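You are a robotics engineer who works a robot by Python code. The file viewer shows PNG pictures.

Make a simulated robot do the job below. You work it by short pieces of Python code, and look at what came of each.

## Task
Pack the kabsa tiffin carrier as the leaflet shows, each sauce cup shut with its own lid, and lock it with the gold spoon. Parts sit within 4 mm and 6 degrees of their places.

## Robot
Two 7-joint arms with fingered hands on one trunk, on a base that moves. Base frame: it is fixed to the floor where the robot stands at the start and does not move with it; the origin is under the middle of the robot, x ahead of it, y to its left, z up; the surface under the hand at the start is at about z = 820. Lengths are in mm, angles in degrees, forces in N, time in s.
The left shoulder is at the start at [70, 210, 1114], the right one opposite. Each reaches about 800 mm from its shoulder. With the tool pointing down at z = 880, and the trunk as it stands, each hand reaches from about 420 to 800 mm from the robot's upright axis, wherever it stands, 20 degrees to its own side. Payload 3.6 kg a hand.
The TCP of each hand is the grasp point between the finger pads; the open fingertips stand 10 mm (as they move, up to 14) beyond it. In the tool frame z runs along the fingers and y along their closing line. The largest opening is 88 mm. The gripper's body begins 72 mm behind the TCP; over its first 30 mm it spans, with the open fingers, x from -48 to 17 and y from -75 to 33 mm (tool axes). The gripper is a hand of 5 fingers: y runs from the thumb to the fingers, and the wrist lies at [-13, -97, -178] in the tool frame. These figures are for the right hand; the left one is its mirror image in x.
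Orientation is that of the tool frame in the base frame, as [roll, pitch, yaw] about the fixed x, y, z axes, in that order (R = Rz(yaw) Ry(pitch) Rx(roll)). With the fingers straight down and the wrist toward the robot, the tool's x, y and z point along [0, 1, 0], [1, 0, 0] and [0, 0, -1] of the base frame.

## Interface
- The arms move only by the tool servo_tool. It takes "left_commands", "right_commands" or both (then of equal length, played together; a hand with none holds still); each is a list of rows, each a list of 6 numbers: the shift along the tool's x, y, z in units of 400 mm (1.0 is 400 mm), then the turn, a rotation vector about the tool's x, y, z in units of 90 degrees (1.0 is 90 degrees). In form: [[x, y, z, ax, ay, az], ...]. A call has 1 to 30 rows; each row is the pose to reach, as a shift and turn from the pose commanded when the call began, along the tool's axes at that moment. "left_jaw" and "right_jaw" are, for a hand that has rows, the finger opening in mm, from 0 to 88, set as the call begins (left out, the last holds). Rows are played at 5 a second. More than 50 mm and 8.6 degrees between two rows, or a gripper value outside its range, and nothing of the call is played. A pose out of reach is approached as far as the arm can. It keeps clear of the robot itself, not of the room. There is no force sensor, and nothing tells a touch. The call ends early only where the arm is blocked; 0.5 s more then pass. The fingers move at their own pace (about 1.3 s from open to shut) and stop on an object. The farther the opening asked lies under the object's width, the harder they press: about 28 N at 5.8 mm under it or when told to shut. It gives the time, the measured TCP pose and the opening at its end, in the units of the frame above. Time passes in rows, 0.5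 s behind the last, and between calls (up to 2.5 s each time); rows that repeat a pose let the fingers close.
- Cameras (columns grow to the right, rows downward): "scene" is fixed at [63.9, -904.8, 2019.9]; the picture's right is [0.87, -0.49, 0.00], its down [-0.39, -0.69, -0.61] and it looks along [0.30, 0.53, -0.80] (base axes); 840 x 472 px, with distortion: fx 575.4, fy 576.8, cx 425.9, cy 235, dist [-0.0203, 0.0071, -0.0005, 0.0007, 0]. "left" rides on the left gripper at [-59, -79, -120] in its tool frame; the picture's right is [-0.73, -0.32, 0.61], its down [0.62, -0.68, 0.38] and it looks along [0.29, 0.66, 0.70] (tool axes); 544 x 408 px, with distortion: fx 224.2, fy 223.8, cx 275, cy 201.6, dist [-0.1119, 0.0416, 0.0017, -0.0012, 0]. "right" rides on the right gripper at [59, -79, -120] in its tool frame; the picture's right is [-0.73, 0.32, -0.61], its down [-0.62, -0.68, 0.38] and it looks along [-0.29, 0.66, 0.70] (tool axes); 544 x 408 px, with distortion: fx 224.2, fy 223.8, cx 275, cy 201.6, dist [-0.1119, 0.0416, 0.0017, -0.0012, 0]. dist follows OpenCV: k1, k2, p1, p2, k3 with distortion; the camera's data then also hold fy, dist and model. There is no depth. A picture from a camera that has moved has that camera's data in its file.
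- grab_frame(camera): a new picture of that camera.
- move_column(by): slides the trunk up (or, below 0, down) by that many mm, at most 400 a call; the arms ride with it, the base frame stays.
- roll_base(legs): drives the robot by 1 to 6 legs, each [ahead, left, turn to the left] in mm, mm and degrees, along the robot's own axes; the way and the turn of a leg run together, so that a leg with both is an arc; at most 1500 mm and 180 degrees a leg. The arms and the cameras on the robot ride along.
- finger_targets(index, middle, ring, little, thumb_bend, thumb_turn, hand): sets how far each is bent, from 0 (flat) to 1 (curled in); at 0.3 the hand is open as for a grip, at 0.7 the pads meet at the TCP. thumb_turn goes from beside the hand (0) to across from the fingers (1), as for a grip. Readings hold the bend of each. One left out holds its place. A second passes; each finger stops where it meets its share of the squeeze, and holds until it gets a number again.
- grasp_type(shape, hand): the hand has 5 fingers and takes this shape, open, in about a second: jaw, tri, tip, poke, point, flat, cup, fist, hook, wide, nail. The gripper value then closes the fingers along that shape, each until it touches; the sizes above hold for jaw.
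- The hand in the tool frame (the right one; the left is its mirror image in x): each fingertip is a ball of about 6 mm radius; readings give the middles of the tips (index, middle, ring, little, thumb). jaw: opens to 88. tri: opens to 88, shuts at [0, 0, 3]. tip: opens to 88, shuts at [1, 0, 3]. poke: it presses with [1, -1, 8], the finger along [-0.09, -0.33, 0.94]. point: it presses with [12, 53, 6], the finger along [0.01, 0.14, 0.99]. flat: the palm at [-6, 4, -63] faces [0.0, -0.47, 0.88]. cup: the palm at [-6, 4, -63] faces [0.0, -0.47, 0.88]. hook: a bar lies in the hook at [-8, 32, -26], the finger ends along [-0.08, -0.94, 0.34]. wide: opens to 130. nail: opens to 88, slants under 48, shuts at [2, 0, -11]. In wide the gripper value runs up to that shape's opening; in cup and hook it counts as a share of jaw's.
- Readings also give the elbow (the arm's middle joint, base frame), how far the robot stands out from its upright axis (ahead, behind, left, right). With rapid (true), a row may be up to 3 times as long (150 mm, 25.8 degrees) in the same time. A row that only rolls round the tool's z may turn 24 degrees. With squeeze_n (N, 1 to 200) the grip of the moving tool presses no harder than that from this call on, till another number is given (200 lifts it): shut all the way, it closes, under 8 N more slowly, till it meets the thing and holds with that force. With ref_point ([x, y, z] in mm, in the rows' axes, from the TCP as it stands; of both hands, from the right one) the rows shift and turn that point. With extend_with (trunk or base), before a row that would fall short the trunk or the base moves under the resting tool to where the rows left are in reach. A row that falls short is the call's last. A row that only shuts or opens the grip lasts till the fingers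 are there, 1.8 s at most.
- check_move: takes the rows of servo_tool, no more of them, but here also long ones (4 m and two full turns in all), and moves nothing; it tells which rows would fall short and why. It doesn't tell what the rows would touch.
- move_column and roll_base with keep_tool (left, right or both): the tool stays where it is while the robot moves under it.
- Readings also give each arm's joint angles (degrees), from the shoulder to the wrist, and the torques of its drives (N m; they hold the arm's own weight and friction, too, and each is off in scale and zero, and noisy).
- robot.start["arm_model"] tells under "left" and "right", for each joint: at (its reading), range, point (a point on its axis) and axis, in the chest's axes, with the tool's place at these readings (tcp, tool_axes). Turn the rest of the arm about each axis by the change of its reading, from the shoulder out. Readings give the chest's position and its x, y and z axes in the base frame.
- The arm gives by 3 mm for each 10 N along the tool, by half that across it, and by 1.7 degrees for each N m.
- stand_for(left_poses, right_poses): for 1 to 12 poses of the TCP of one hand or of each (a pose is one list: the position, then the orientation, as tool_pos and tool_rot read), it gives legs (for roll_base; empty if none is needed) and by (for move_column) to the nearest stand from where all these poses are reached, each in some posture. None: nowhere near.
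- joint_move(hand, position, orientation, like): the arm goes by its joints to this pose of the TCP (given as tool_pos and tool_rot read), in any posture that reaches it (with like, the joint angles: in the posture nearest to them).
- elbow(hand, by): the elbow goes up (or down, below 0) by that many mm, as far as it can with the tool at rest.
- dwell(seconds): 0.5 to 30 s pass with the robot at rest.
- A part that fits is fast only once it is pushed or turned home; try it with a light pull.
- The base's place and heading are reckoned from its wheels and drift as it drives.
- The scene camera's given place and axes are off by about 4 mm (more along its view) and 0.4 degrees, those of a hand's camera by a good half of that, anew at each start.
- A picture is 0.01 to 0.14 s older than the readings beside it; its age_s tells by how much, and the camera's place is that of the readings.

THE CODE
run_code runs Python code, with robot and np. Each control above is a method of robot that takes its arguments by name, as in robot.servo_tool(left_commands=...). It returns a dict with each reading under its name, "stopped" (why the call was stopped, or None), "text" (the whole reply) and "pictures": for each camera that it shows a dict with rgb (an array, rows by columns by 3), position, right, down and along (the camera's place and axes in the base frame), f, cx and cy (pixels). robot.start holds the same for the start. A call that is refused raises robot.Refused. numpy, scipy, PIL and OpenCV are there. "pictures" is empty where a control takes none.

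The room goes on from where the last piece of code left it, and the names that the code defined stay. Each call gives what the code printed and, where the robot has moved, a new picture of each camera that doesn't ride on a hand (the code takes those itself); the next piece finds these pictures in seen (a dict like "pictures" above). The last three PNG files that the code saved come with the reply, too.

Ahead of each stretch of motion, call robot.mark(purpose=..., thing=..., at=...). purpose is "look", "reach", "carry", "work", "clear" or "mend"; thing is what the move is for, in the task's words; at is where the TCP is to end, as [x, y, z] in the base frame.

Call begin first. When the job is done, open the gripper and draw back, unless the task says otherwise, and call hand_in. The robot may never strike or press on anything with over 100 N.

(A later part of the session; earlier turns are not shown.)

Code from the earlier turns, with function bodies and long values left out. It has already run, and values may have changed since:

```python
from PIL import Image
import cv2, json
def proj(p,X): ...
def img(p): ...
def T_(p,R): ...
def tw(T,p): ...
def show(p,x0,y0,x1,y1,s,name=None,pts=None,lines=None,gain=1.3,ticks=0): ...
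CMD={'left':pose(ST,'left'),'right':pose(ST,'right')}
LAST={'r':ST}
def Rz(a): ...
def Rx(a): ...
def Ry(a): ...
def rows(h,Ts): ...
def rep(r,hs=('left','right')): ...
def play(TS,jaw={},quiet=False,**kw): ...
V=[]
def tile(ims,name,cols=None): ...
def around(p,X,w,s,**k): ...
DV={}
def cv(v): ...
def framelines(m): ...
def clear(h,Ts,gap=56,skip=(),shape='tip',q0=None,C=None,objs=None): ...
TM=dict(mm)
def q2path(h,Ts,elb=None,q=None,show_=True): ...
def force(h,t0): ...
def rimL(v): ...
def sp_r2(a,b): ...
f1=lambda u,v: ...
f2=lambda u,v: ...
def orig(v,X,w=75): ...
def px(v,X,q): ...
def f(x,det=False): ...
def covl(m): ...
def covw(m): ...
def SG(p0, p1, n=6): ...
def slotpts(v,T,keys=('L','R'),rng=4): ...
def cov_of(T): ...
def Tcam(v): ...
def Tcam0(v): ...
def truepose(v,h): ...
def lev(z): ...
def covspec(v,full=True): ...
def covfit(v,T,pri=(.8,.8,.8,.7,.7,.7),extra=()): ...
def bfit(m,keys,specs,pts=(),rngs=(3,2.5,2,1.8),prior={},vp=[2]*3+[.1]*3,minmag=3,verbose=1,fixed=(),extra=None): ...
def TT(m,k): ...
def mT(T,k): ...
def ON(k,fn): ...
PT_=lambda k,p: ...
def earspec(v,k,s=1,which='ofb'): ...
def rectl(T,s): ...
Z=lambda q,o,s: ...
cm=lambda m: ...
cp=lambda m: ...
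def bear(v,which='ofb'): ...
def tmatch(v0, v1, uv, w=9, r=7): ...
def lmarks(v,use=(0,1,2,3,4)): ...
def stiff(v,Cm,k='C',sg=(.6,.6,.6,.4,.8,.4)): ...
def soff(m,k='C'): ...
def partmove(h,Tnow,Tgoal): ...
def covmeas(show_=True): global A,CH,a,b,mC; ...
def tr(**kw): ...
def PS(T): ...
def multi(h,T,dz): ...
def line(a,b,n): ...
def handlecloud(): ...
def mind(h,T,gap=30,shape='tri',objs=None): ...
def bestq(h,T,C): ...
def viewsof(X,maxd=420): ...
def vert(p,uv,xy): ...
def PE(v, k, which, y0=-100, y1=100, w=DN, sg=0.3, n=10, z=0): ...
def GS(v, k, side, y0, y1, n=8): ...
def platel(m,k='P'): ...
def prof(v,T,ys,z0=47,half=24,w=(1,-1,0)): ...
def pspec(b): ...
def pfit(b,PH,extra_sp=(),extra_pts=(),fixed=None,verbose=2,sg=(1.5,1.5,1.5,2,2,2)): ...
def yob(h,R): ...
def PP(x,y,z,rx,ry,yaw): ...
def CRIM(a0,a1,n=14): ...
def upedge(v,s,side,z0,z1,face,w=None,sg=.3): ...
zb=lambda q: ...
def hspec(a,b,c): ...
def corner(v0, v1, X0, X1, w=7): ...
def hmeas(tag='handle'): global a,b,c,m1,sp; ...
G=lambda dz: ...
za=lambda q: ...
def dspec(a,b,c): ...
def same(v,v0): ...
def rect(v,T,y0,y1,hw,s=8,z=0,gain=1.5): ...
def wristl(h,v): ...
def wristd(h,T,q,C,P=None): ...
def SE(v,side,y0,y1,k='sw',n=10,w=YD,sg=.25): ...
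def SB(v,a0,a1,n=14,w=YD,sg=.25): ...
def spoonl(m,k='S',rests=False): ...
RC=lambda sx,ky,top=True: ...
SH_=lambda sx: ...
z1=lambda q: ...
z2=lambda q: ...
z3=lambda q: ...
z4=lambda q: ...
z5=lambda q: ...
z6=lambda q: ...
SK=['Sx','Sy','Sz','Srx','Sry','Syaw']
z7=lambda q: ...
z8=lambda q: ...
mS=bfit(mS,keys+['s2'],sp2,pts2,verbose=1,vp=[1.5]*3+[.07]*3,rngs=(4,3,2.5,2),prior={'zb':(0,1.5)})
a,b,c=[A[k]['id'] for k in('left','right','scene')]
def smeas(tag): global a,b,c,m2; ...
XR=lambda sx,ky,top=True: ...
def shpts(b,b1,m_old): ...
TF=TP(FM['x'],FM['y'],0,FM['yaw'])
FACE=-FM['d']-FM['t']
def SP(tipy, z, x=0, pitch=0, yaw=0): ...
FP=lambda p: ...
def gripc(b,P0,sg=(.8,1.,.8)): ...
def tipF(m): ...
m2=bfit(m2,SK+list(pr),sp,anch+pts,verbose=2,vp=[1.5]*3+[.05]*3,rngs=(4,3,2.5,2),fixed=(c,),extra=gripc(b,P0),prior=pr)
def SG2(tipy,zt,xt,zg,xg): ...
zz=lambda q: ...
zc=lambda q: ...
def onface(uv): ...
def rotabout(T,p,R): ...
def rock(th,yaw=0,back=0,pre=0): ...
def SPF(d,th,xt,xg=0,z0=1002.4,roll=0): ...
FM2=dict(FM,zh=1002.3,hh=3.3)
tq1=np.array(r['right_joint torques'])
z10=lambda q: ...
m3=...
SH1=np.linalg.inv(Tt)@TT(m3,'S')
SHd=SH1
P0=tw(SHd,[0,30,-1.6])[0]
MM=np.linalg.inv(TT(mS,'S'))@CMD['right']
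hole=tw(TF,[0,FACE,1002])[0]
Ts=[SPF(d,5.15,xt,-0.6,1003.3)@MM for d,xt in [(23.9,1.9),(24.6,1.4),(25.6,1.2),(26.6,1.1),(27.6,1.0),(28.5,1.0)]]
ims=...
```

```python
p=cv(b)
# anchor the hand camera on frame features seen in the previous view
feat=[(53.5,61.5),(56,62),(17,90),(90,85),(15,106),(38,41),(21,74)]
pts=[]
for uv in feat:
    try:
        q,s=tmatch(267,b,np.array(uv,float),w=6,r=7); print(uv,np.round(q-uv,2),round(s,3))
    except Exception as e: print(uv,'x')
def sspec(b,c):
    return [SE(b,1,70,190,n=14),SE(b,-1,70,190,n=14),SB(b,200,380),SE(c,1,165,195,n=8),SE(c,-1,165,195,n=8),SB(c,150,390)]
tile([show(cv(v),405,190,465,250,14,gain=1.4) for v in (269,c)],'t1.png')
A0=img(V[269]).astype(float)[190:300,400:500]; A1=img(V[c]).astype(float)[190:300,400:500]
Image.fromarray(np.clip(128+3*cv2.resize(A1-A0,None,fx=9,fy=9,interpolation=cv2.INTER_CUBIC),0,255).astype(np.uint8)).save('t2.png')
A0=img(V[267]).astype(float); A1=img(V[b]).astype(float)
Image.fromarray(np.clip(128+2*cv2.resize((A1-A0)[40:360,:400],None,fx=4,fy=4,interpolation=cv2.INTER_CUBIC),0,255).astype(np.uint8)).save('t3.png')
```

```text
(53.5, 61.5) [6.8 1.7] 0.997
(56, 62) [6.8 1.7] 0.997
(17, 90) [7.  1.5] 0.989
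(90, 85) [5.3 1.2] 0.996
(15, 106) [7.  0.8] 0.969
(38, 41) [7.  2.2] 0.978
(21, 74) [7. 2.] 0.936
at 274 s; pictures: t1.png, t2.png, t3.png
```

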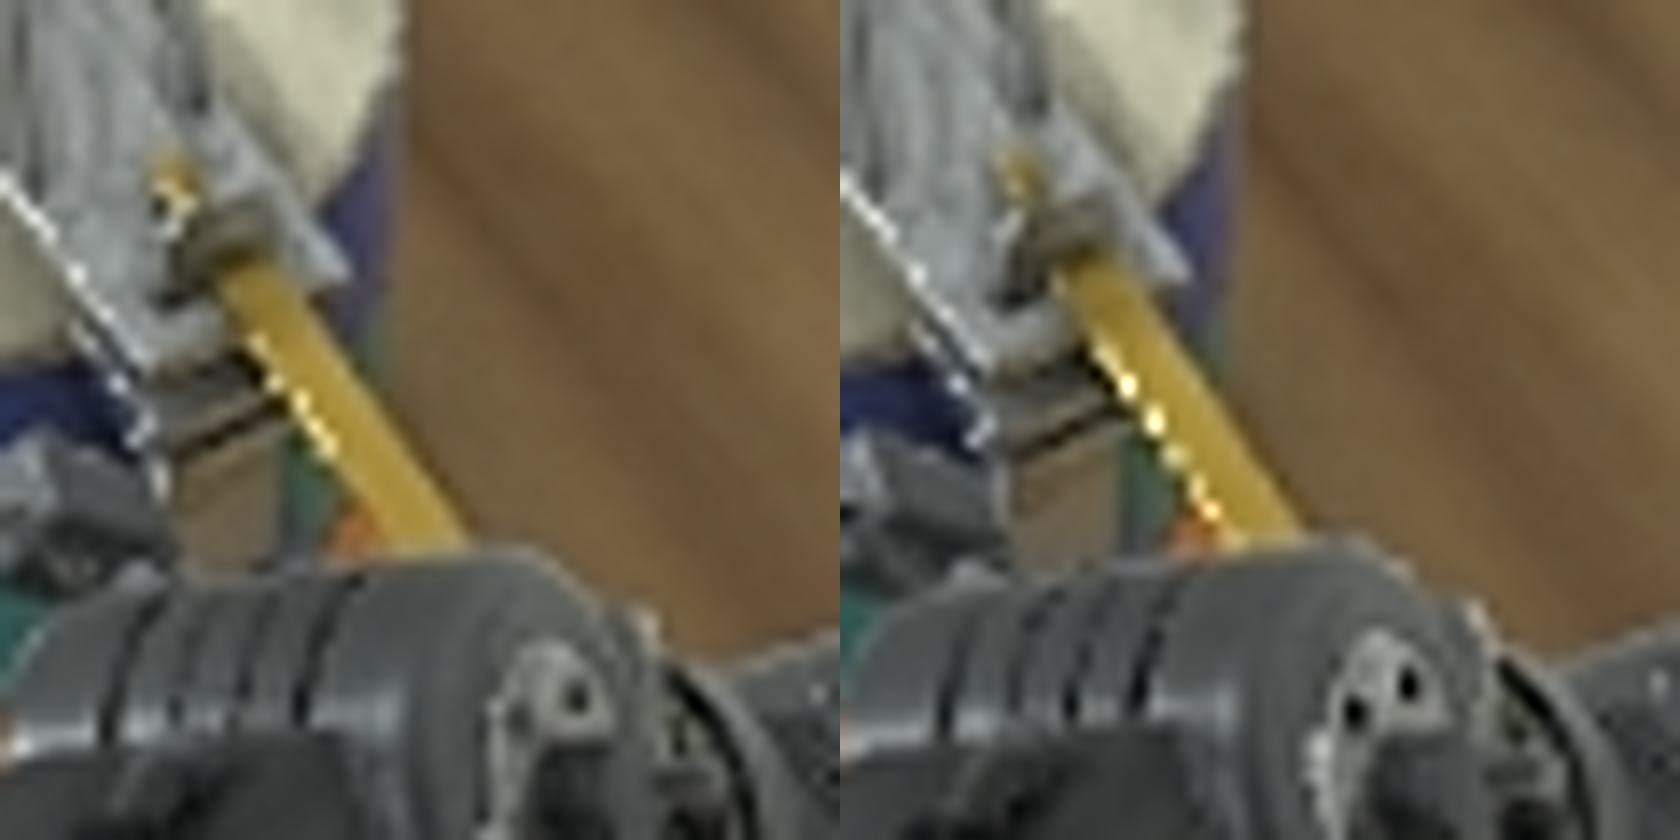

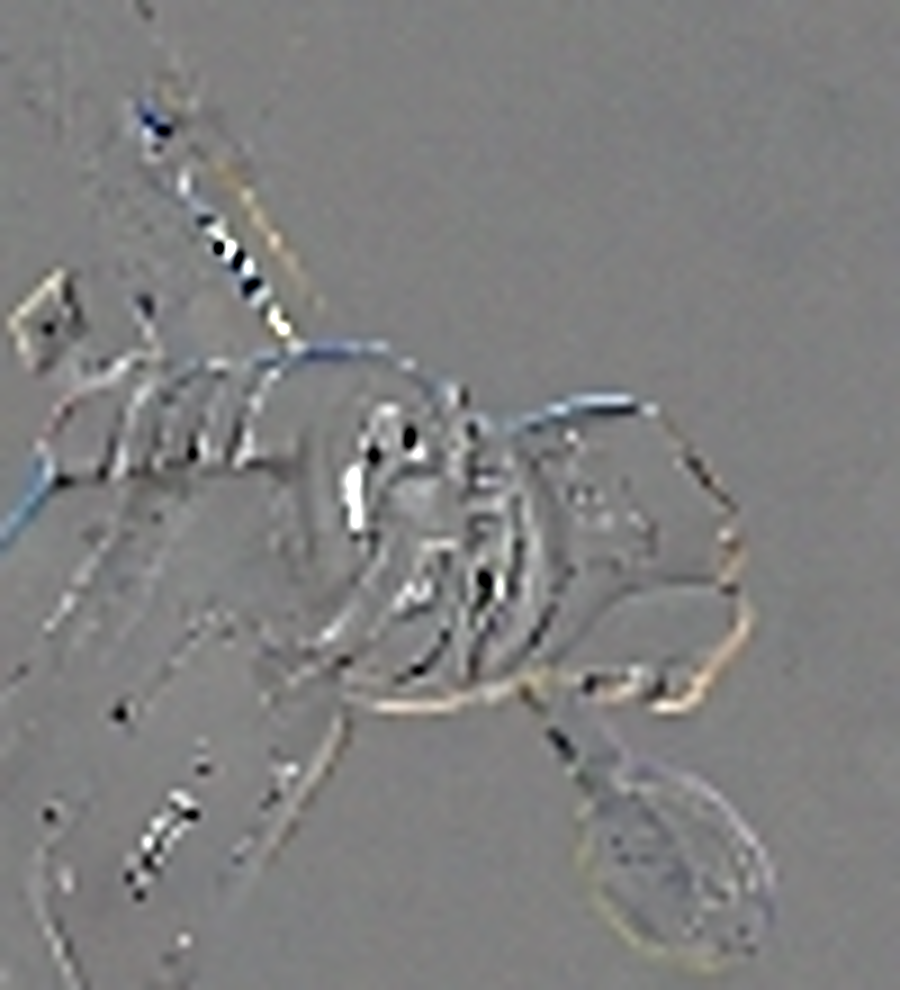

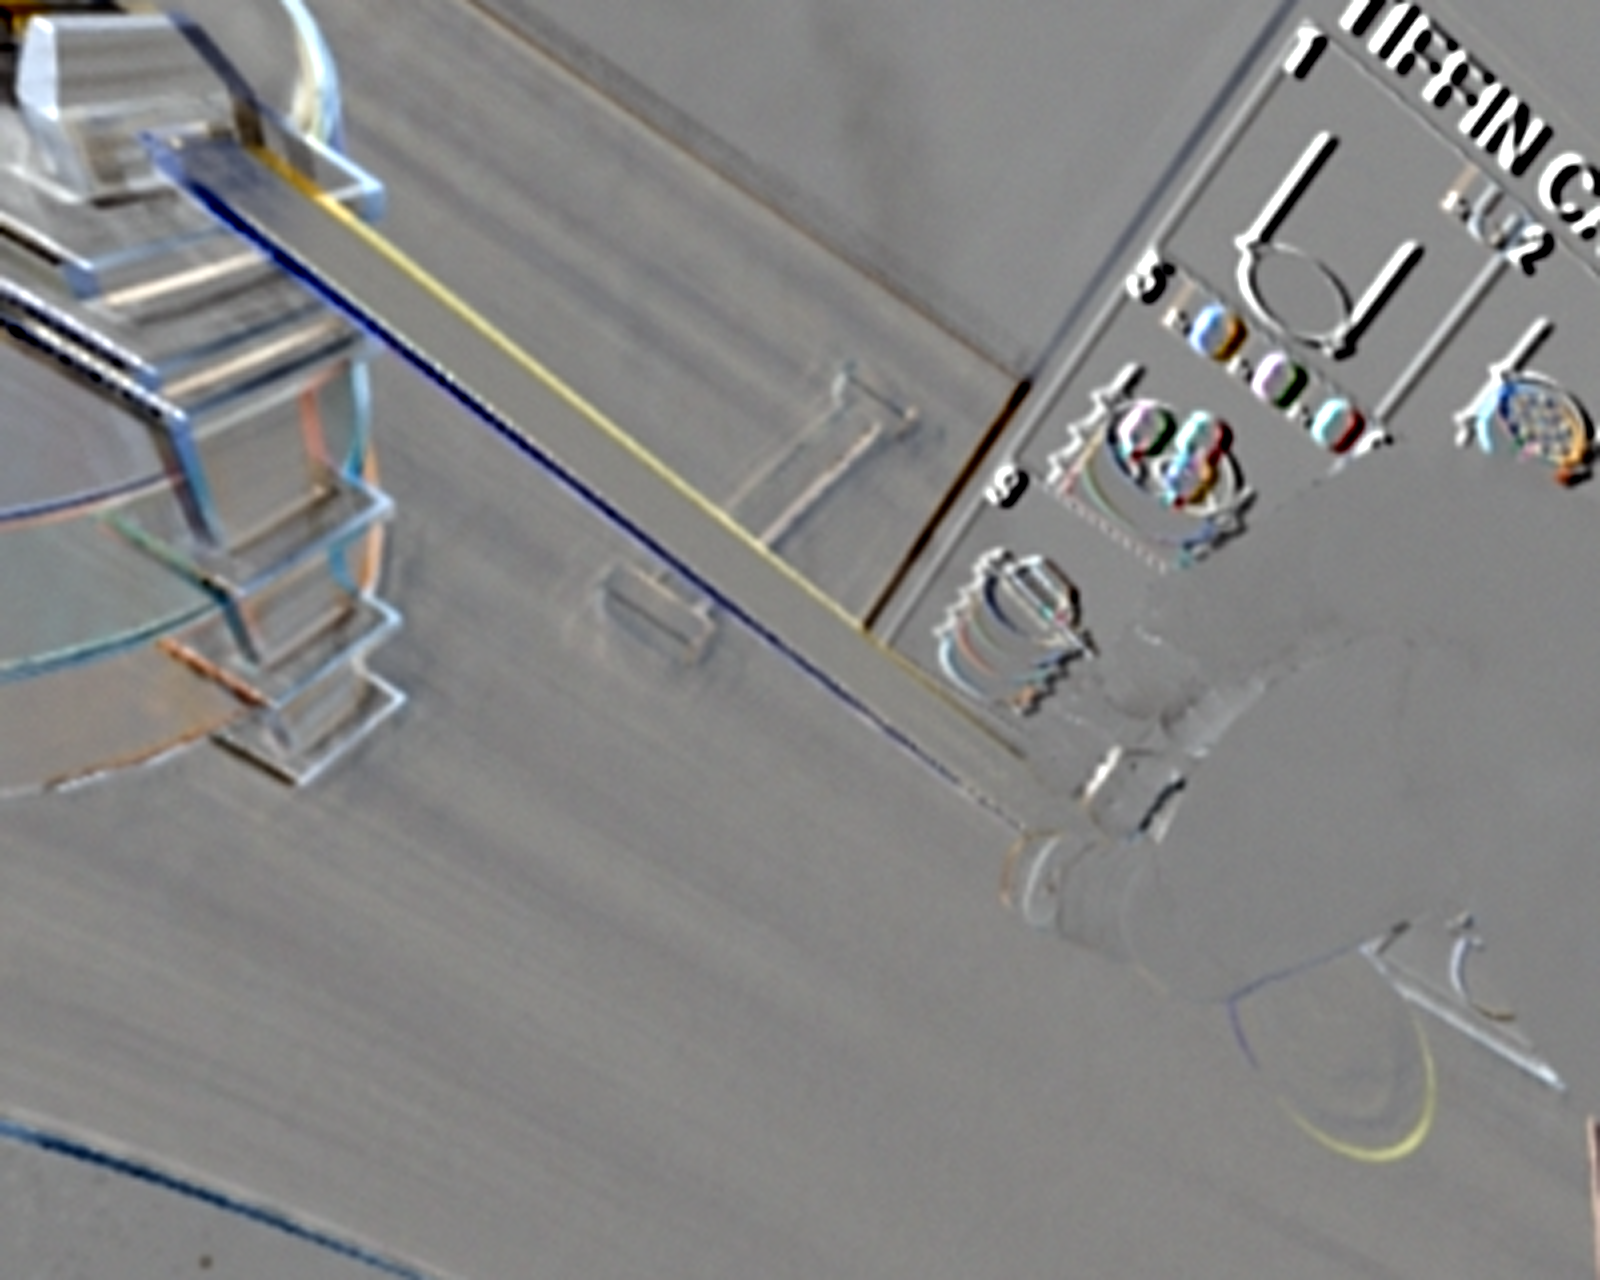

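```python
def tm2(v0,v1,X,w=6,r=5):
    u0=proj(cv(v0),X)[0]; u1=proj(cv(v1),X)[0]
    def patch(v,u,h):
        I=img(V[v]).astype(np.float32); g=np.arange(-h*6,h*6+1)/6
        return cv2.remap(I,(u[0]+g[None,:]+0*g[:,None]).astype(np.float32),(u[1]+g[:,None]+0*g[None,:]).astype(np.float32),cv2.INTER_CUBIC,borderMode=cv2.BORDER_REPLICATE)
    M=cv2.matchTemplate(patch(v1,u1,w+r),patch(v0,u0,w),cv2.TM_CCOEFF_NORMED); k=np.unravel_index(M.argmax(),M.shape)
    return u1+[k[1]/6-r,k[0]/6-r],float(M.max()),np.array([k[1]/6-r,k[0]/6-r])
ANC=[[-10.7,FACE,998.6],[7.4,FACE,1017.8],[10.7,FACE,1009.8],[-7,FACE,1005.6],[-20.2,-103.4,998.4],[20.2,-103.4,998.4],[-17.6,-100.2,826],[17.6,-100.2,826],[-17,-103.5,922],[17,-103.5,922],[17,-103.5,872]]
def anchors(b,v0=267):
    o=[]
    for X in ANC:
        Xw=tw(TF,X); q,s,e=tm2(v0,b,Xw)
        if s>.93 and np.abs(e).max()<4.8 and q[0]>7: o.append((b,FP(X),q,.3))
    return o
def sfit(b,c,m0,y1=190,vb=1):
    return bfit(m0,SK,[SE(b,1,75,y1,n=14),SE(b,-1,75,y1,n=14),SB(b,250,350),SE(c,1,160,188,n=8),SB(c,150,390)],pts=anchors(b),fixed=(c,),rngs=(5,3,2,1.8),prior={'Sry':(m0['Sry'],2)},extra=gripc(b,P0,(.8,2.,.8)),verbose=vb)
def shF(m):
    t=tw(np.linalg.inv(TF)@TT(m,'S'),[0,m['ys'],0])[0]; return f"shoulder x {t[0]:.2f} d {t[1]-FACE:.2f} ztop {t[2]:.2f} || "+tipF(m)
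dv=DV[267].copy(); mo=sfit(267,269,{**TM,**mS},vb=2); DV[267]=dv; print(shF(mo)); print(shF(mS))
m3=sfit(b,c,m2,vb=2); print(shF(m3))
tile([show(cv(b),0,30,100,130,9,gain=1.4,lines=spoonl(m3)+framelines(FM2)),show(cv(b),250,220,380,350,7,gain=1.4,lines=spoonl(m3))],'t1.png')
```

```text
{'Sx': '468.95~0.40', 'Sy': '-362.51~0.54', 'Sz': '986.90~0.47', 'Srx': '5.27~0.29', 'Sry': '-0.66~0.77', 'Syaw': '0.67~0.25'}
0:v267:14:-0.06 1:v267:14:-0.00 2:v267:10:-0.01 3:v269:8:0.07 4:v269:11:-0.03
p0:v267:[0.0, 0.0] p1:v267:[0.0, -0.0] p2:v267:[0.0, -0.0] p3:v267:[0.0, 0.0] p4:v267:[0.0, 0.0] p5:v267:[0.0, -0.0] p6:v267:[0.0, -0.0] p7:v267:[0.0, -0.0] p8:v267:[0.0, 0.0] p9:v267:[0.0, -0.0] p10:v267:[0.0, -0.0]
267 [-0.0, 0.02, -0.01] [-0.2  0.  -0.2]
shoulder x 1.89 d -0.80 ztop 1005.21 || tip x 2.3 to face 24.1 ztop 1007.5 | grip x -0.9 ztop 989.7 | pitch 5.27 roll -0.7 yaw -1.01
shoulder x 2.36 d -1.26 ztop 1004.04 || tip x 2.8 to face 23.6 ztop 1006.3 | grip x -0.6 ztop 988.8 | pitch 5.16 roll -0.3 yaw -1.04
{'Sx': '468.34~0.41', 'Sy': '-361.83~0.55', 'Sz': '986.56~0.48', 'Srx': '4.96~0.29', 'Sry': '-1.33~0.80', 'Syaw': '0.11~0.25'}
0:v270:14:-0.06 1:v270:14:-0.01 2:v270:12:-0.04 3:v272:8:0.03 4:v272:10:-0.28
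p0:v270:[-0.1, -0.1] p1:v270:[-0.1, -0.0] p2:v270:[0.1, 0.2] p3:v270:[0.2, -0.2] p4:v270:[0.1, 0.0] p5:v270:[-0.2, -0.1] p6:v270:[0.1, 0.0] p7:v270:[-0.1, -0.1] p8:v270:[0.2, 0.2] p9:v270:[-0.2, -0.2] p10:v270:[-0.3, 0.1]
270 [-0.02, -0.04, 0.01] [-0.6 -0.7 -0.1]
shoulder x 3.03 d -0.04 ztop 1003.77 || tip x 3.7 to face 24.8 ztop 1005.9 | grip x -1.2 ztop 989.1 | pitch 4.96 roll -1.3 yaw -1.56
at 274 s; pictures: t1.png
```

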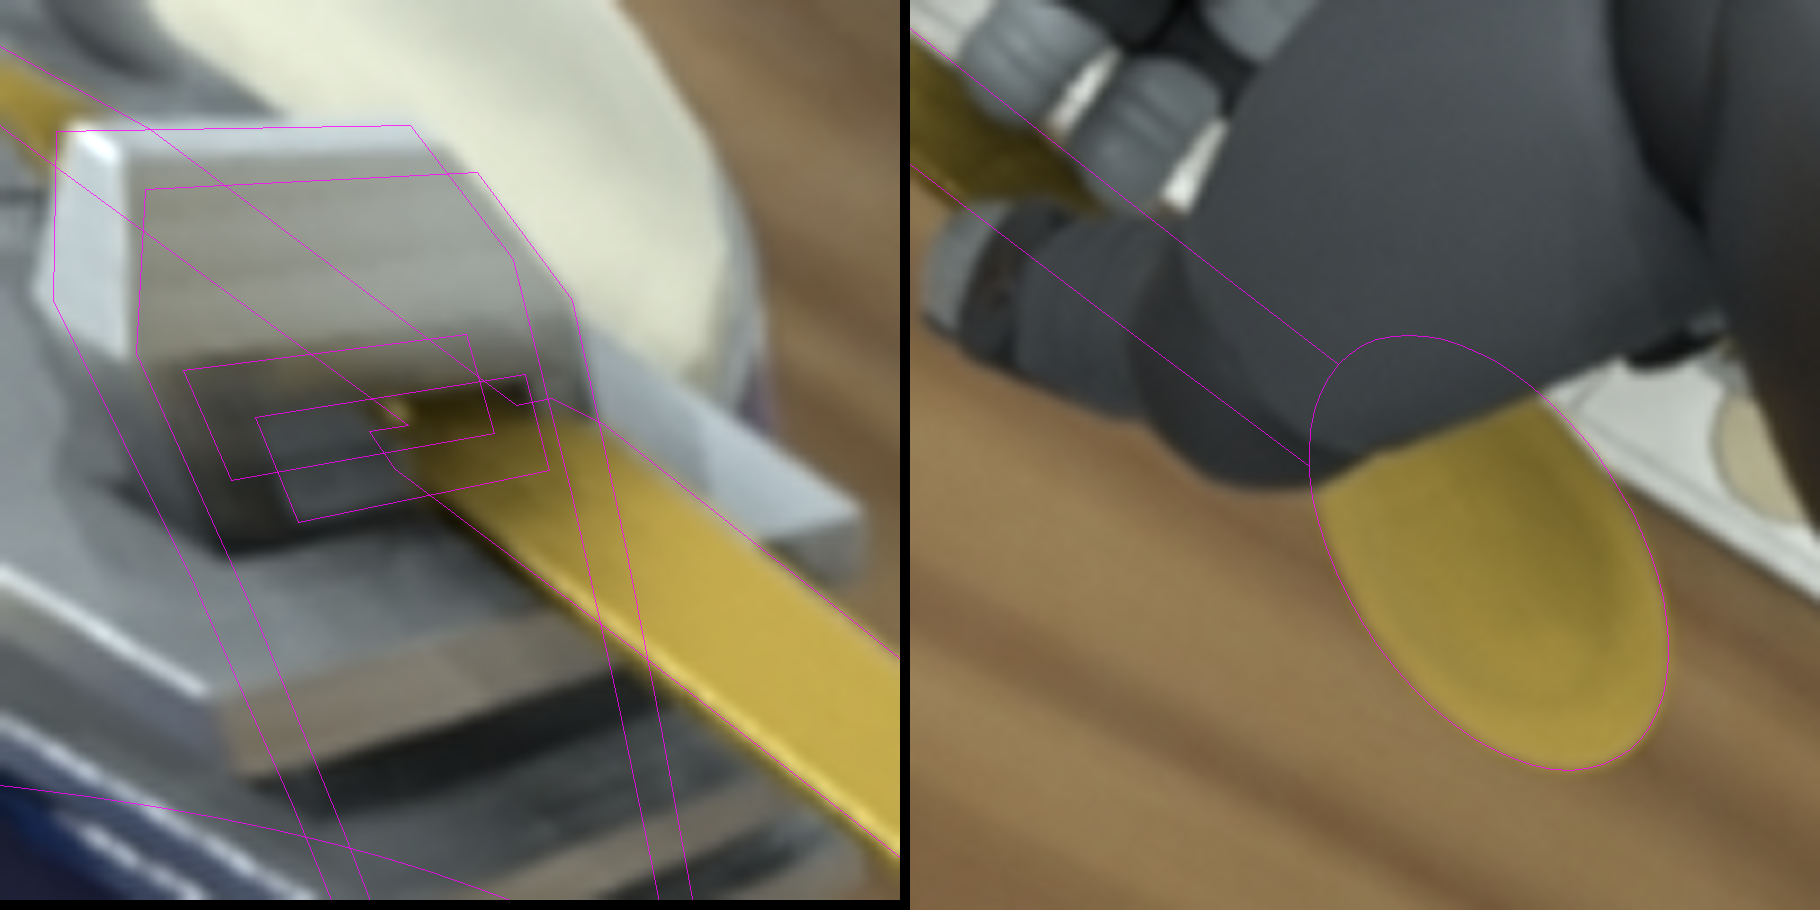

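```python
Ts=[SPF(d,5.15,xt,-0.6,1003.5)@MM for d,xt in [(26,0.9),(23.8,0.4),(22.6,-0.5),(22.4,-1.2)]]
robot.mark(purpose='mend',thing='gold spoon: centre its shoulder before the hole',at=[float(x) for x in Ts[-1][:3,3]])
play({'right':Ts})
print(force('right',tq1))
smeas('sh4'); print(shF(m2))
m3=sfit(b,c,m2,vb=2); print(shF(m3))
tile([show(cv(b),0,30,100,130,9,gain=1.4),show(cv(b),0,30,100,130,9,gain=1.4,lines=spoonl(m3)+framelines(FM2))],'t1.png')
```

```text
t 275.5 stopped None chest [3.6, -0.7, 1262.2]
  right [ 470.9 -325.3  994.1] err [-0.3 -0.9  0.4] [0.24, -0.2, -0.35] gap 7.9 q [102.0, 84.0, -122.0, 120.0, 55.0, -36.0, 52.0]
(array([-3.6, -0.9,  2.3]), array([-0.1,  0.8, -0.1,  0.4,  0.1,  0.1, -0. ]))
shoulder x -1.07 d -3.09 ztop 1005.10 || tip x -1.0 to face 21.8 ztop 1007.4 | grip x -1.4 ztop 989.4 | pitch 5.31 roll -0.2 yaw -0.13
{'Sx': '470.92~0.41', 'Sy': '-365.06~0.47', 'Sz': '986.60~0.47', 'Srx': '4.76~0.31', 'Sry': '0.40~0.84', 'Syaw': '3.05~0.27'}
0:v273:13:-0.03 1:v273:14:-0.03 2:v273:9:0.08 3:v275:8:-0.15 4:v275:12:-0.40
p0:v273:[-0.2, 0.2] p1:v273:[0.1, 0.1] p2:v273:[-0.0, -0.1] p3:v273:[0.1, -0.0] p4:v273:[-0.0, -0.1] p5:v273:[0.0, -0.1] p6:v273:[0.2, 0.0] p7:v273:[-0.6, -0.1] p8:v273:[-0.3, -0.0] p9:v273:[0.3, 0.4]
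273 [0.01, -0.02, -0.06] [-0.3 -0.  -0.2]
shoulder x -4.17 d -3.28 ztop 1003.14 || tip x -4.8 to face 21.6 ztop 1005.2 | grip x -0.2 ztop 989.1 | pitch 4.76 roll 0.4 yaw 1.38
at 276 s; pictures: scene, t1.png
```

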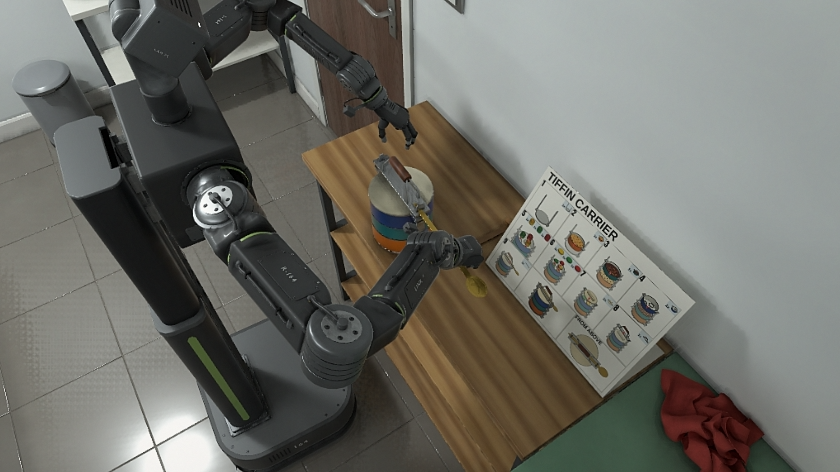

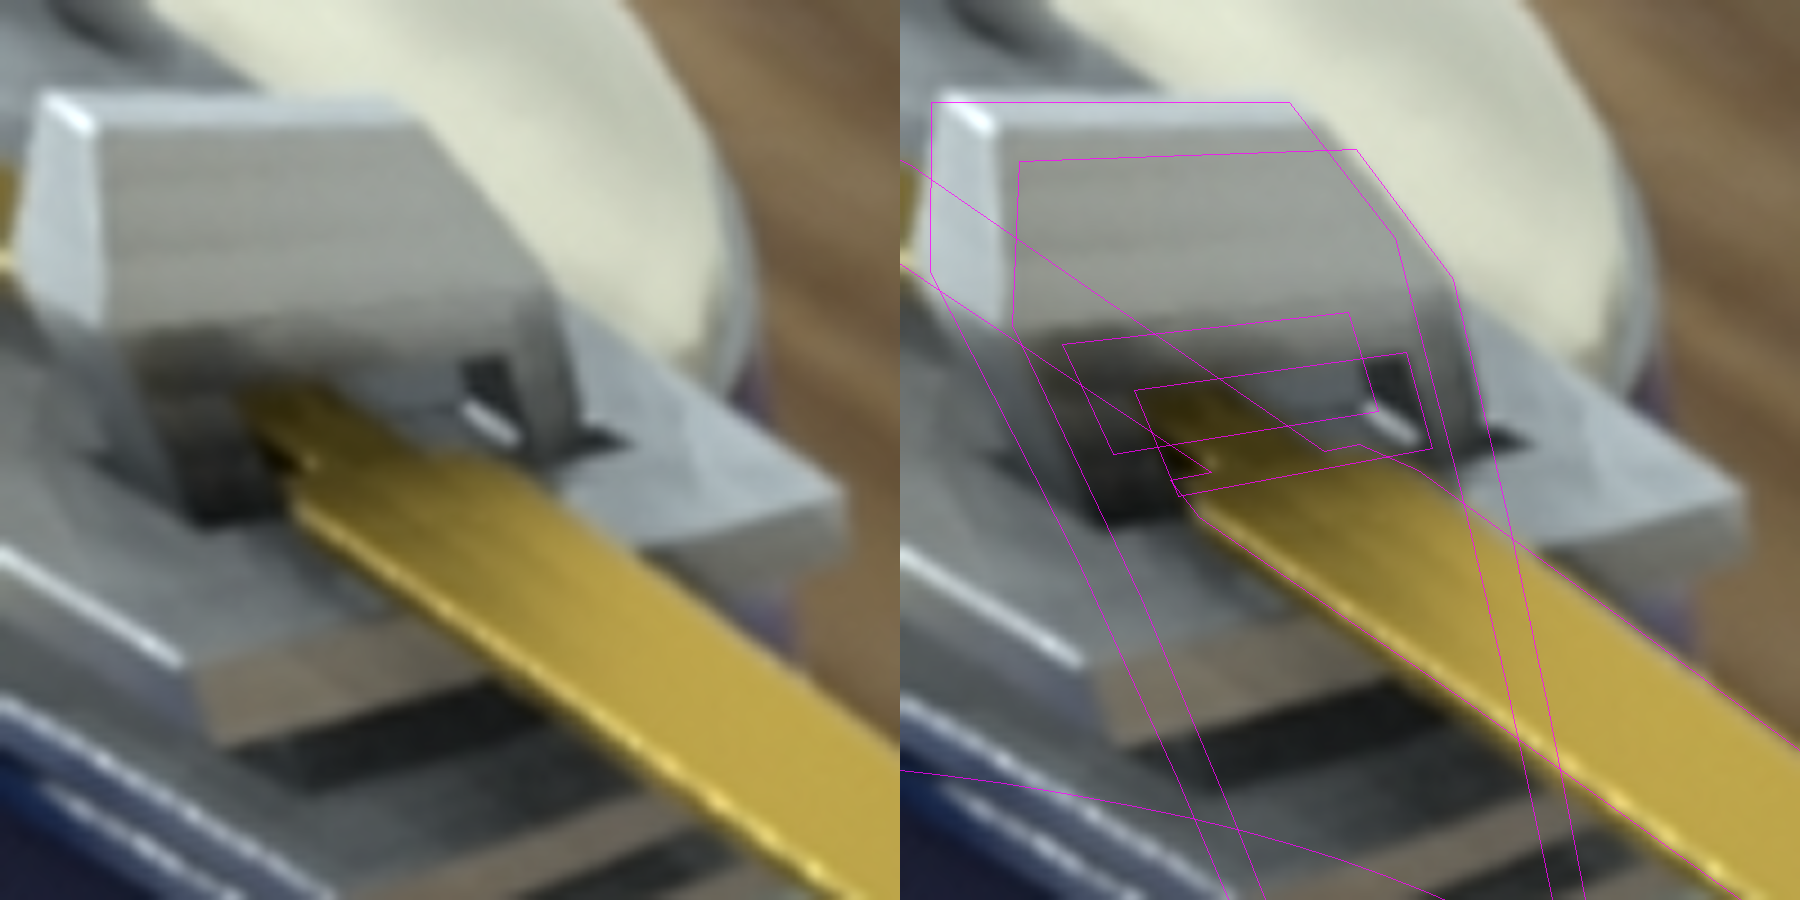

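```python
print([k for k in LAST['r'] if 'right' in k])
for v in range(240,len(V)):
    p=V[v]
    if p['cam']=='right':
        r=p['rd']; ks=[k for k in r if 'right' in k and ('tip' in k or 'bend' in k or 'gap' in k)]
        print(v,p['tag'],r['time'],*[np.round(r[k],2).tolist() if not isinstance(r[k],dict) else r[k] for k in ks])
# in-hand yaw: shaft edge position in the hand camera
tile([show(V[v],200,200,340,310,6,gain=1.6) for v in (261,264,267,270,273) if V[v]['cam']=='right'],'t1.png',cols=2)
```

```text
['right_tool_pos', 'right_tool_rot', 'right_finger_gap', 'right_shape', 'right_bend', 'right_fingertips', 'right_joint angles', 'right_joint torques', 'right_elbow', "right joints allow a turn about the tool's z of"]
240 spoon hover 262.1 7.9 [0.68, 0.7, 1.0, 1.0, 0.64, 1.0] [[7.0, 8.6, 2.8], [-7.6, 6.5, 2.0], [-20.8, -4.3, -55.2], [-31.3, -4.5, -59.5], [1.3, -12.1, 2.1]]
243 spoon at ledge 263.3 7.8 [0.68, 0.7, 1.0, 1.0, 0.64, 1.0] [[7.0, 8.6, 2.8], [-7.6, 6.5, 2.0], [-20.8, -4.3, -55.2], [-31.3, -4.5, -59.5], [0.8, -11.3, 2.7]]
246 tip in 264.9 7.4 [0.68, 0.68, 1.0, 1.0, 0.64, 1.0] [[7.0, 8.6, 2.8], [-8.4, 7.9, 3.7], [-20.8, -4.3, -55.2], [-31.3, -4.5, -59.5], [-1.8, -12.5, 2.2]]
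249 tip on ledge 266.2 8.0 [0.68, 0.69, 1.0, 1.0, 0.64, 1.0] [[7.0, 8.6, 2.8], [-8.0, 6.7, 3.0], [-20.8, -4.3, -55.2], [-31.3, -4.5, -59.5], [0.0, -12.1, 2.1]]
252 tip centred 267.0 7.9 [0.68, 0.69, 1.0, 1.0, 0.64, 1.0] [[8.5, 8.6, 3.5], [-7.8, 8.5, 2.7], [-20.8, -4.3, -55.2], [-31.3, -4.5, -59.5], [0.0, -12.1, 2.1]]
255 tip in 2 268.2 8.0 [0.68, 0.69, 1.0, 1.0, 0.64, 1.0] [[8.5, 8.6, 3.5], [-7.8, 8.5, 2.7], [-20.8, -4.3, -55.2], [-31.3, -4.5, -59.5], [-1.5, -12.4, 1.7]]
258 rock 269.6 8.2 [0.68, 0.7, 1.0, 1.0, 0.64, 1.0] [[8.5, 8.6, 3.5], [-7.5, 7.0, 1.9], [-20.8, -4.3, -55.2], [-31.3, -4.5, -59.5], [0.6, -11.5, 2.2]]
261 tip through 270.9 8.6 [0.68, 0.7, 1.0, 1.0, 0.64, 1.0] [[8.5, 8.6, 3.5], [-7.7, 6.3, 1.7], [-20.8, -4.3, -55.2], [-31.3, -4.5, -59.5], [0.2, -11.5, 2.0]]
264 shoulder in 271.8 6.9 [0.68, 0.69, 1.0, 1.0, 0.63, 1.0] [[7.9, 7.1, 4.0], [-6.3, 7.2, 3.3], [-20.8, -4.3, -55.2], [-31.3, -4.5, -59.5], [-1.0, -12.0, 2.6]]
267 shoulder 2 272.9 8.5 [0.7, 0.7, 1.0, 1.0, 0.63, 1.0] [[6.9, 7.2, 3.2], [-6.3, 7.2, 3.3], [-20.8, -4.3, -55.2], [-31.3, -4.5, -59.5], [0.9, -11.7, 2.1]]
270 sh3 274.3 8.6 [0.69, 0.7, 1.0, 1.0, 0.63, 1.0] [[6.9, 7.2, 3.2], [-8.2, 6.2, 2.5], [-20.8, -4.3, -55.2], [-31.3, -4.5, -59.5], [0.7, -11.8, 1.8]]
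273 sh4 275.5 7.9 [0.69, 0.69, 1.0, 1.0, 0.64, 1.0] [[6.9, 7.2, 3.2], [-6.6, 6.7, 2.9], [-20.8, -4.3, -55.2], [-31.3, -4.5, -59.5], [0.7, -11.8, 1.8]]
at 276 s; pictures: t1.png
```

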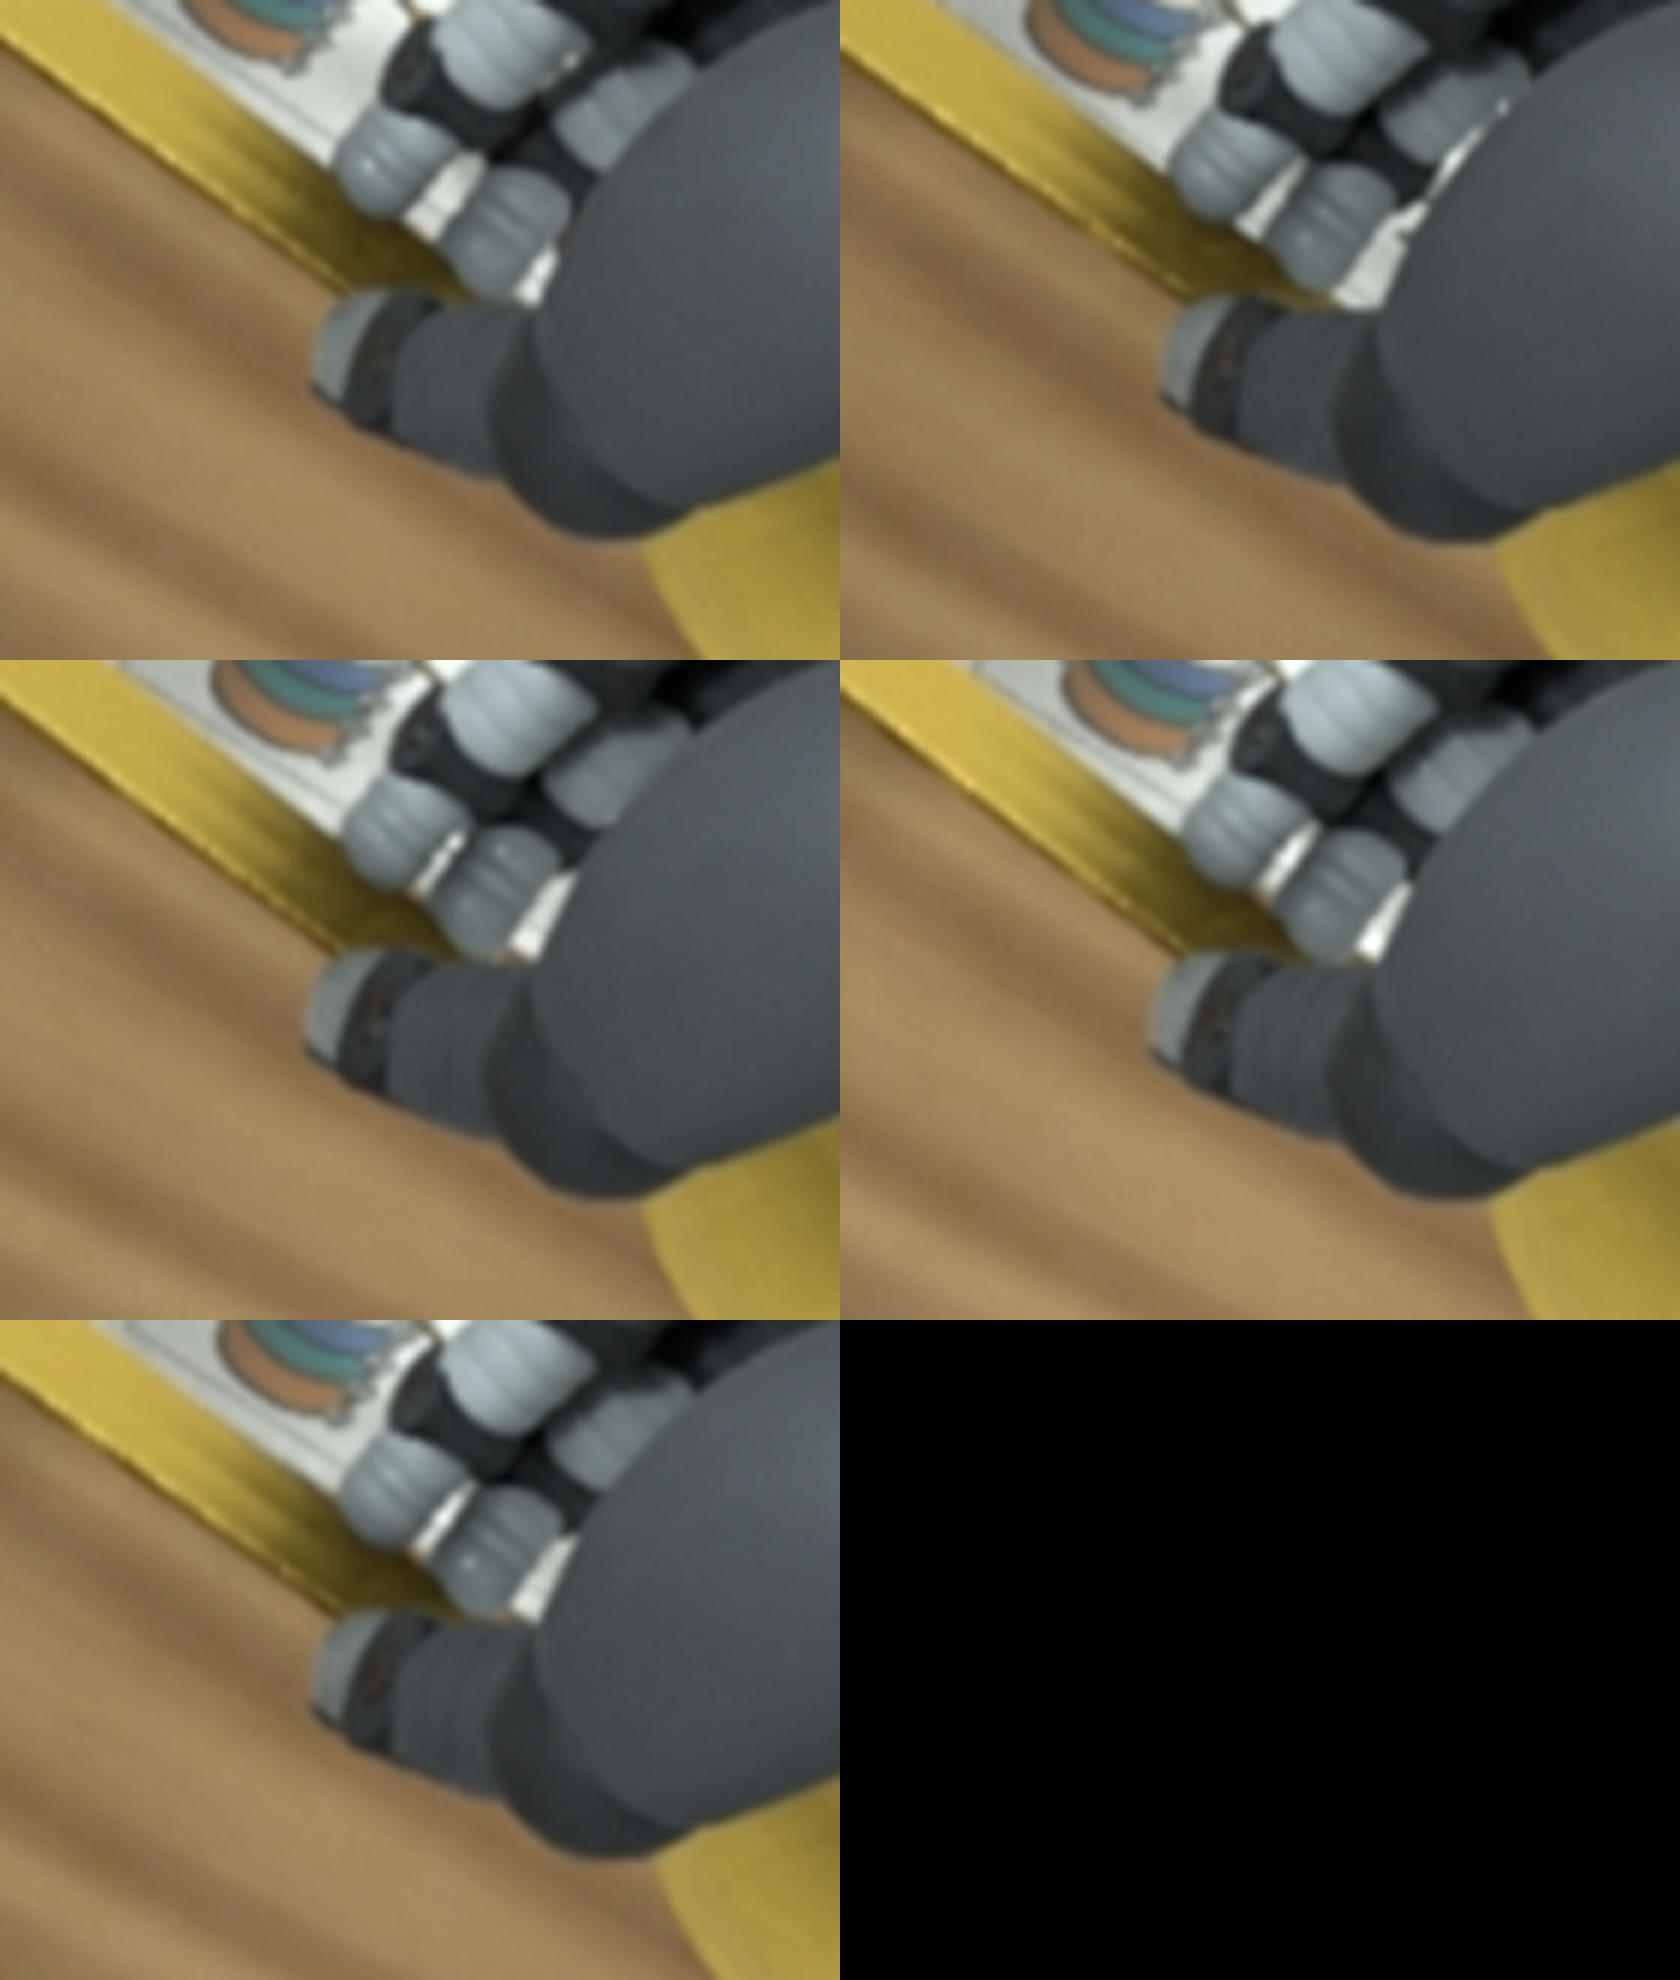

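```python
def edges_at(v,u):
    I=img(V[v]).astype(float); Y=(I[...,0]+I[...,1])/2-I[...,2]; G=I[...,1]/np.maximum(I[...,0],1)
    col=(I[:,u-1:u+2,1]-I[:,u-1:u+2,2]).mean(1)  # gold: green well above blue
    v0=int(75+(u-45)*0.735); s=col[v0-45:v0+45]; k=np.argmax(np.convolve(s,np.ones(12),'same')); th=s[k]*.68
    i=k
    while s[i]>th and i>0: i-=1
    j=k
    while s[j]>th and j<len(s)-1: j+=1
    return v0-45+i+(th-s[i])/(s[i+1]-s[i]), v0-45+j-1+(s[j-1]-th)/(s[j-1]-s[j])
for v in range(234,len(V)):
    if V[v]['cam']=='right':
        e=[np.mean(edges_at(v,u)) for u in (110,200)]
        print(v,V[v]['tag'],np.round(e,1),'slope',round(e[1]-e[0],2))
```

```text
234 lift spoon 2 [133.8 198.6] slope 64.75
237 lift spoon 3 [134.5 198.8] slope 64.36
240 spoon hover [138.5 200.6] slope 62.1
243 spoon at ledge [142.9 202.3] slope 59.44
246 tip in [144.3 203.2] slope 58.87
249 tip on ledge [127.5 196.3] slope 68.71
252 tip centred [130.6 197.7] slope 67.08
255 tip in 2 [135.6 200. ] slope 64.45
258 rock [124.  194.7] slope 70.77
261 tip through [127.7 196.4] slope 68.71
264 shoulder in [131.2 198.4] slope 67.2
267 shoulder 2 [125.5 196.2] slope 70.62
270 sh3 [122.8 194.9] slope 72.02
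273 sh4 [132.1 198.8] slope 66.78
at 276 s; pictures: none, as the robot has not moved
```

```python
def SPS(ds,xs,yaw,pitch,zs,roll=0):
    R=Rz(yaw)@Rx(pitch)@Ry(roll); return TF@T_(np.array([xs,FACE+ds,zs])-R@[0,mS['ys'],0],R)
print(np.round(np.linalg.inv(CMD['right'])@SPS(-2.6,-1.1,0.18,5.15,1004.05)@MM,2))
W=[SPS(ds,xs,yw,5.15,zs)@MM for ds,xs,yw,zs in [(-2.6,-1.2,2,1004.2),(-2.4,-1.4,5,1004.4),(-2.0,-1.6,8.5,1004.6),(-1.4,-1.8,11.5,1004.7),(-0.7,-2.0,13.3,1004.8),(-0.2,-2.1,14,1004.9)]]
print([np.round(T[:3,3],1).tolist() for T in W])
clear('right',W,10,shape='tri')
r=robot.check_move(right_commands=rows('right',W)); print(r['text'][:600])
```

```text
[[ 1.  -0.  -0.  -0.1]
 [ 0.   1.   0.  -0. ]
 [ 0.  -0.   1.   0. ]
 [ 0.   0.   0.   1. ]]
[[476.1, -324.2, 993.8], [484.2, -323.1, 994.0], [493.6, -321.1, 994.2], [501.4, -318.7, 994.3], [506.0, -316.8, 994.4], [507.8, -315.7, 994.5]]
right . . . . . .
every row is in reach
right fingertips at the last pose, as now bent (base frame): [[511.0, -308.0, 992.0], [516.0, -321.0, 990.0], [510.0, -346.0, 1045.0], [513.0, -356.0, 1047.0], [495.0, -320.0, 991.0]]
at 276 s; pictures: scene
```

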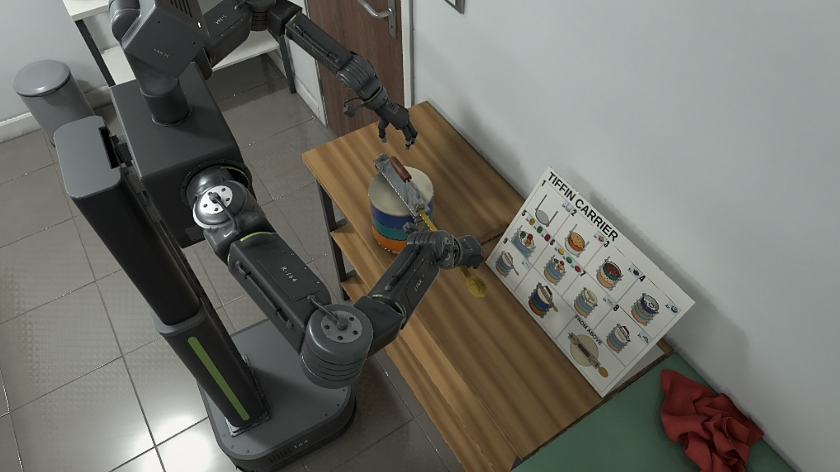

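```python
q2path('right',W)
robot.mark(purpose='work',thing='gold spoon: lead one shoulder corner into the hole',at=[float(x) for x in W[-1][:3,3]])
play({'right':W})
print(force('right',tq1))
smeas('sh5'); print(shF(m2))
m3=sfit(b,c,m2,vb=2); print(shF(m3))
tile([around(cv(b),hole,100,9,gain=1.4),around(cv(b),hole,100,9,gain=1.4,lines=spoonl(m3)+framelines(FM2))],'t1.png')
```

```text
82/m24 81/m24 79/m24 77/m24 76/m24 75/m24 end [102, 75, -123, 107, 83, -29, 20]
t 277.1 stopped None chest [3.9, -0.7, 1262.2]
  right [ 506.9 -316.4  993.8] err [-0.9 -0.7 -0.7] [-0.06, -0.04, -0.23] gap 8.4 q [102.0, 76.0, -122.0, 108.0, 81.0, -30.0, 20.0]
(array([ 2.1, -0.8, -0.1]), array([ 0.8,  0. ,  0. , -0.9,  0.2,  0.3, -0. ]))
shoulder x -3.65 d -0.98 ztop 1005.17 || tip x -9.7 to face 23.1 ztop 1007.3 | grip x 37.3 ztop 990.4 | pitch 4.99 roll 0.1 yaw 14.08
{'Sx': '515.36~0.58', 'Sy': '-355.15~0.80', 'Sz': '988.16~0.88', 'Srx': '4.67~0.46', 'Sry': '-1.15~1.00', 'Syaw': '16.01~0.36'}
0:v276:14:0.03 1:v276:14:-0.01 2:v276:4:-0.19 3:v278:8:-0.05 4:v278:11:-0.32
p0:v276:[-0.1, 0.1] p1:v276:[-1.5, -0.5] p2:v276:[0.5, 1.0]
276 [-0.01, -0.03, -0.03] [-0.3  0.1  0.2]
shoulder x -4.31 d -0.86 ztop 1004.38 || tip x -10.5 to face 23.2 ztop 1006.4 | grip x 37.8 ztop 990.6 | pitch 4.67 roll -1.2 yaw 14.34
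at 277 s; pictures: scene, t1.png
```

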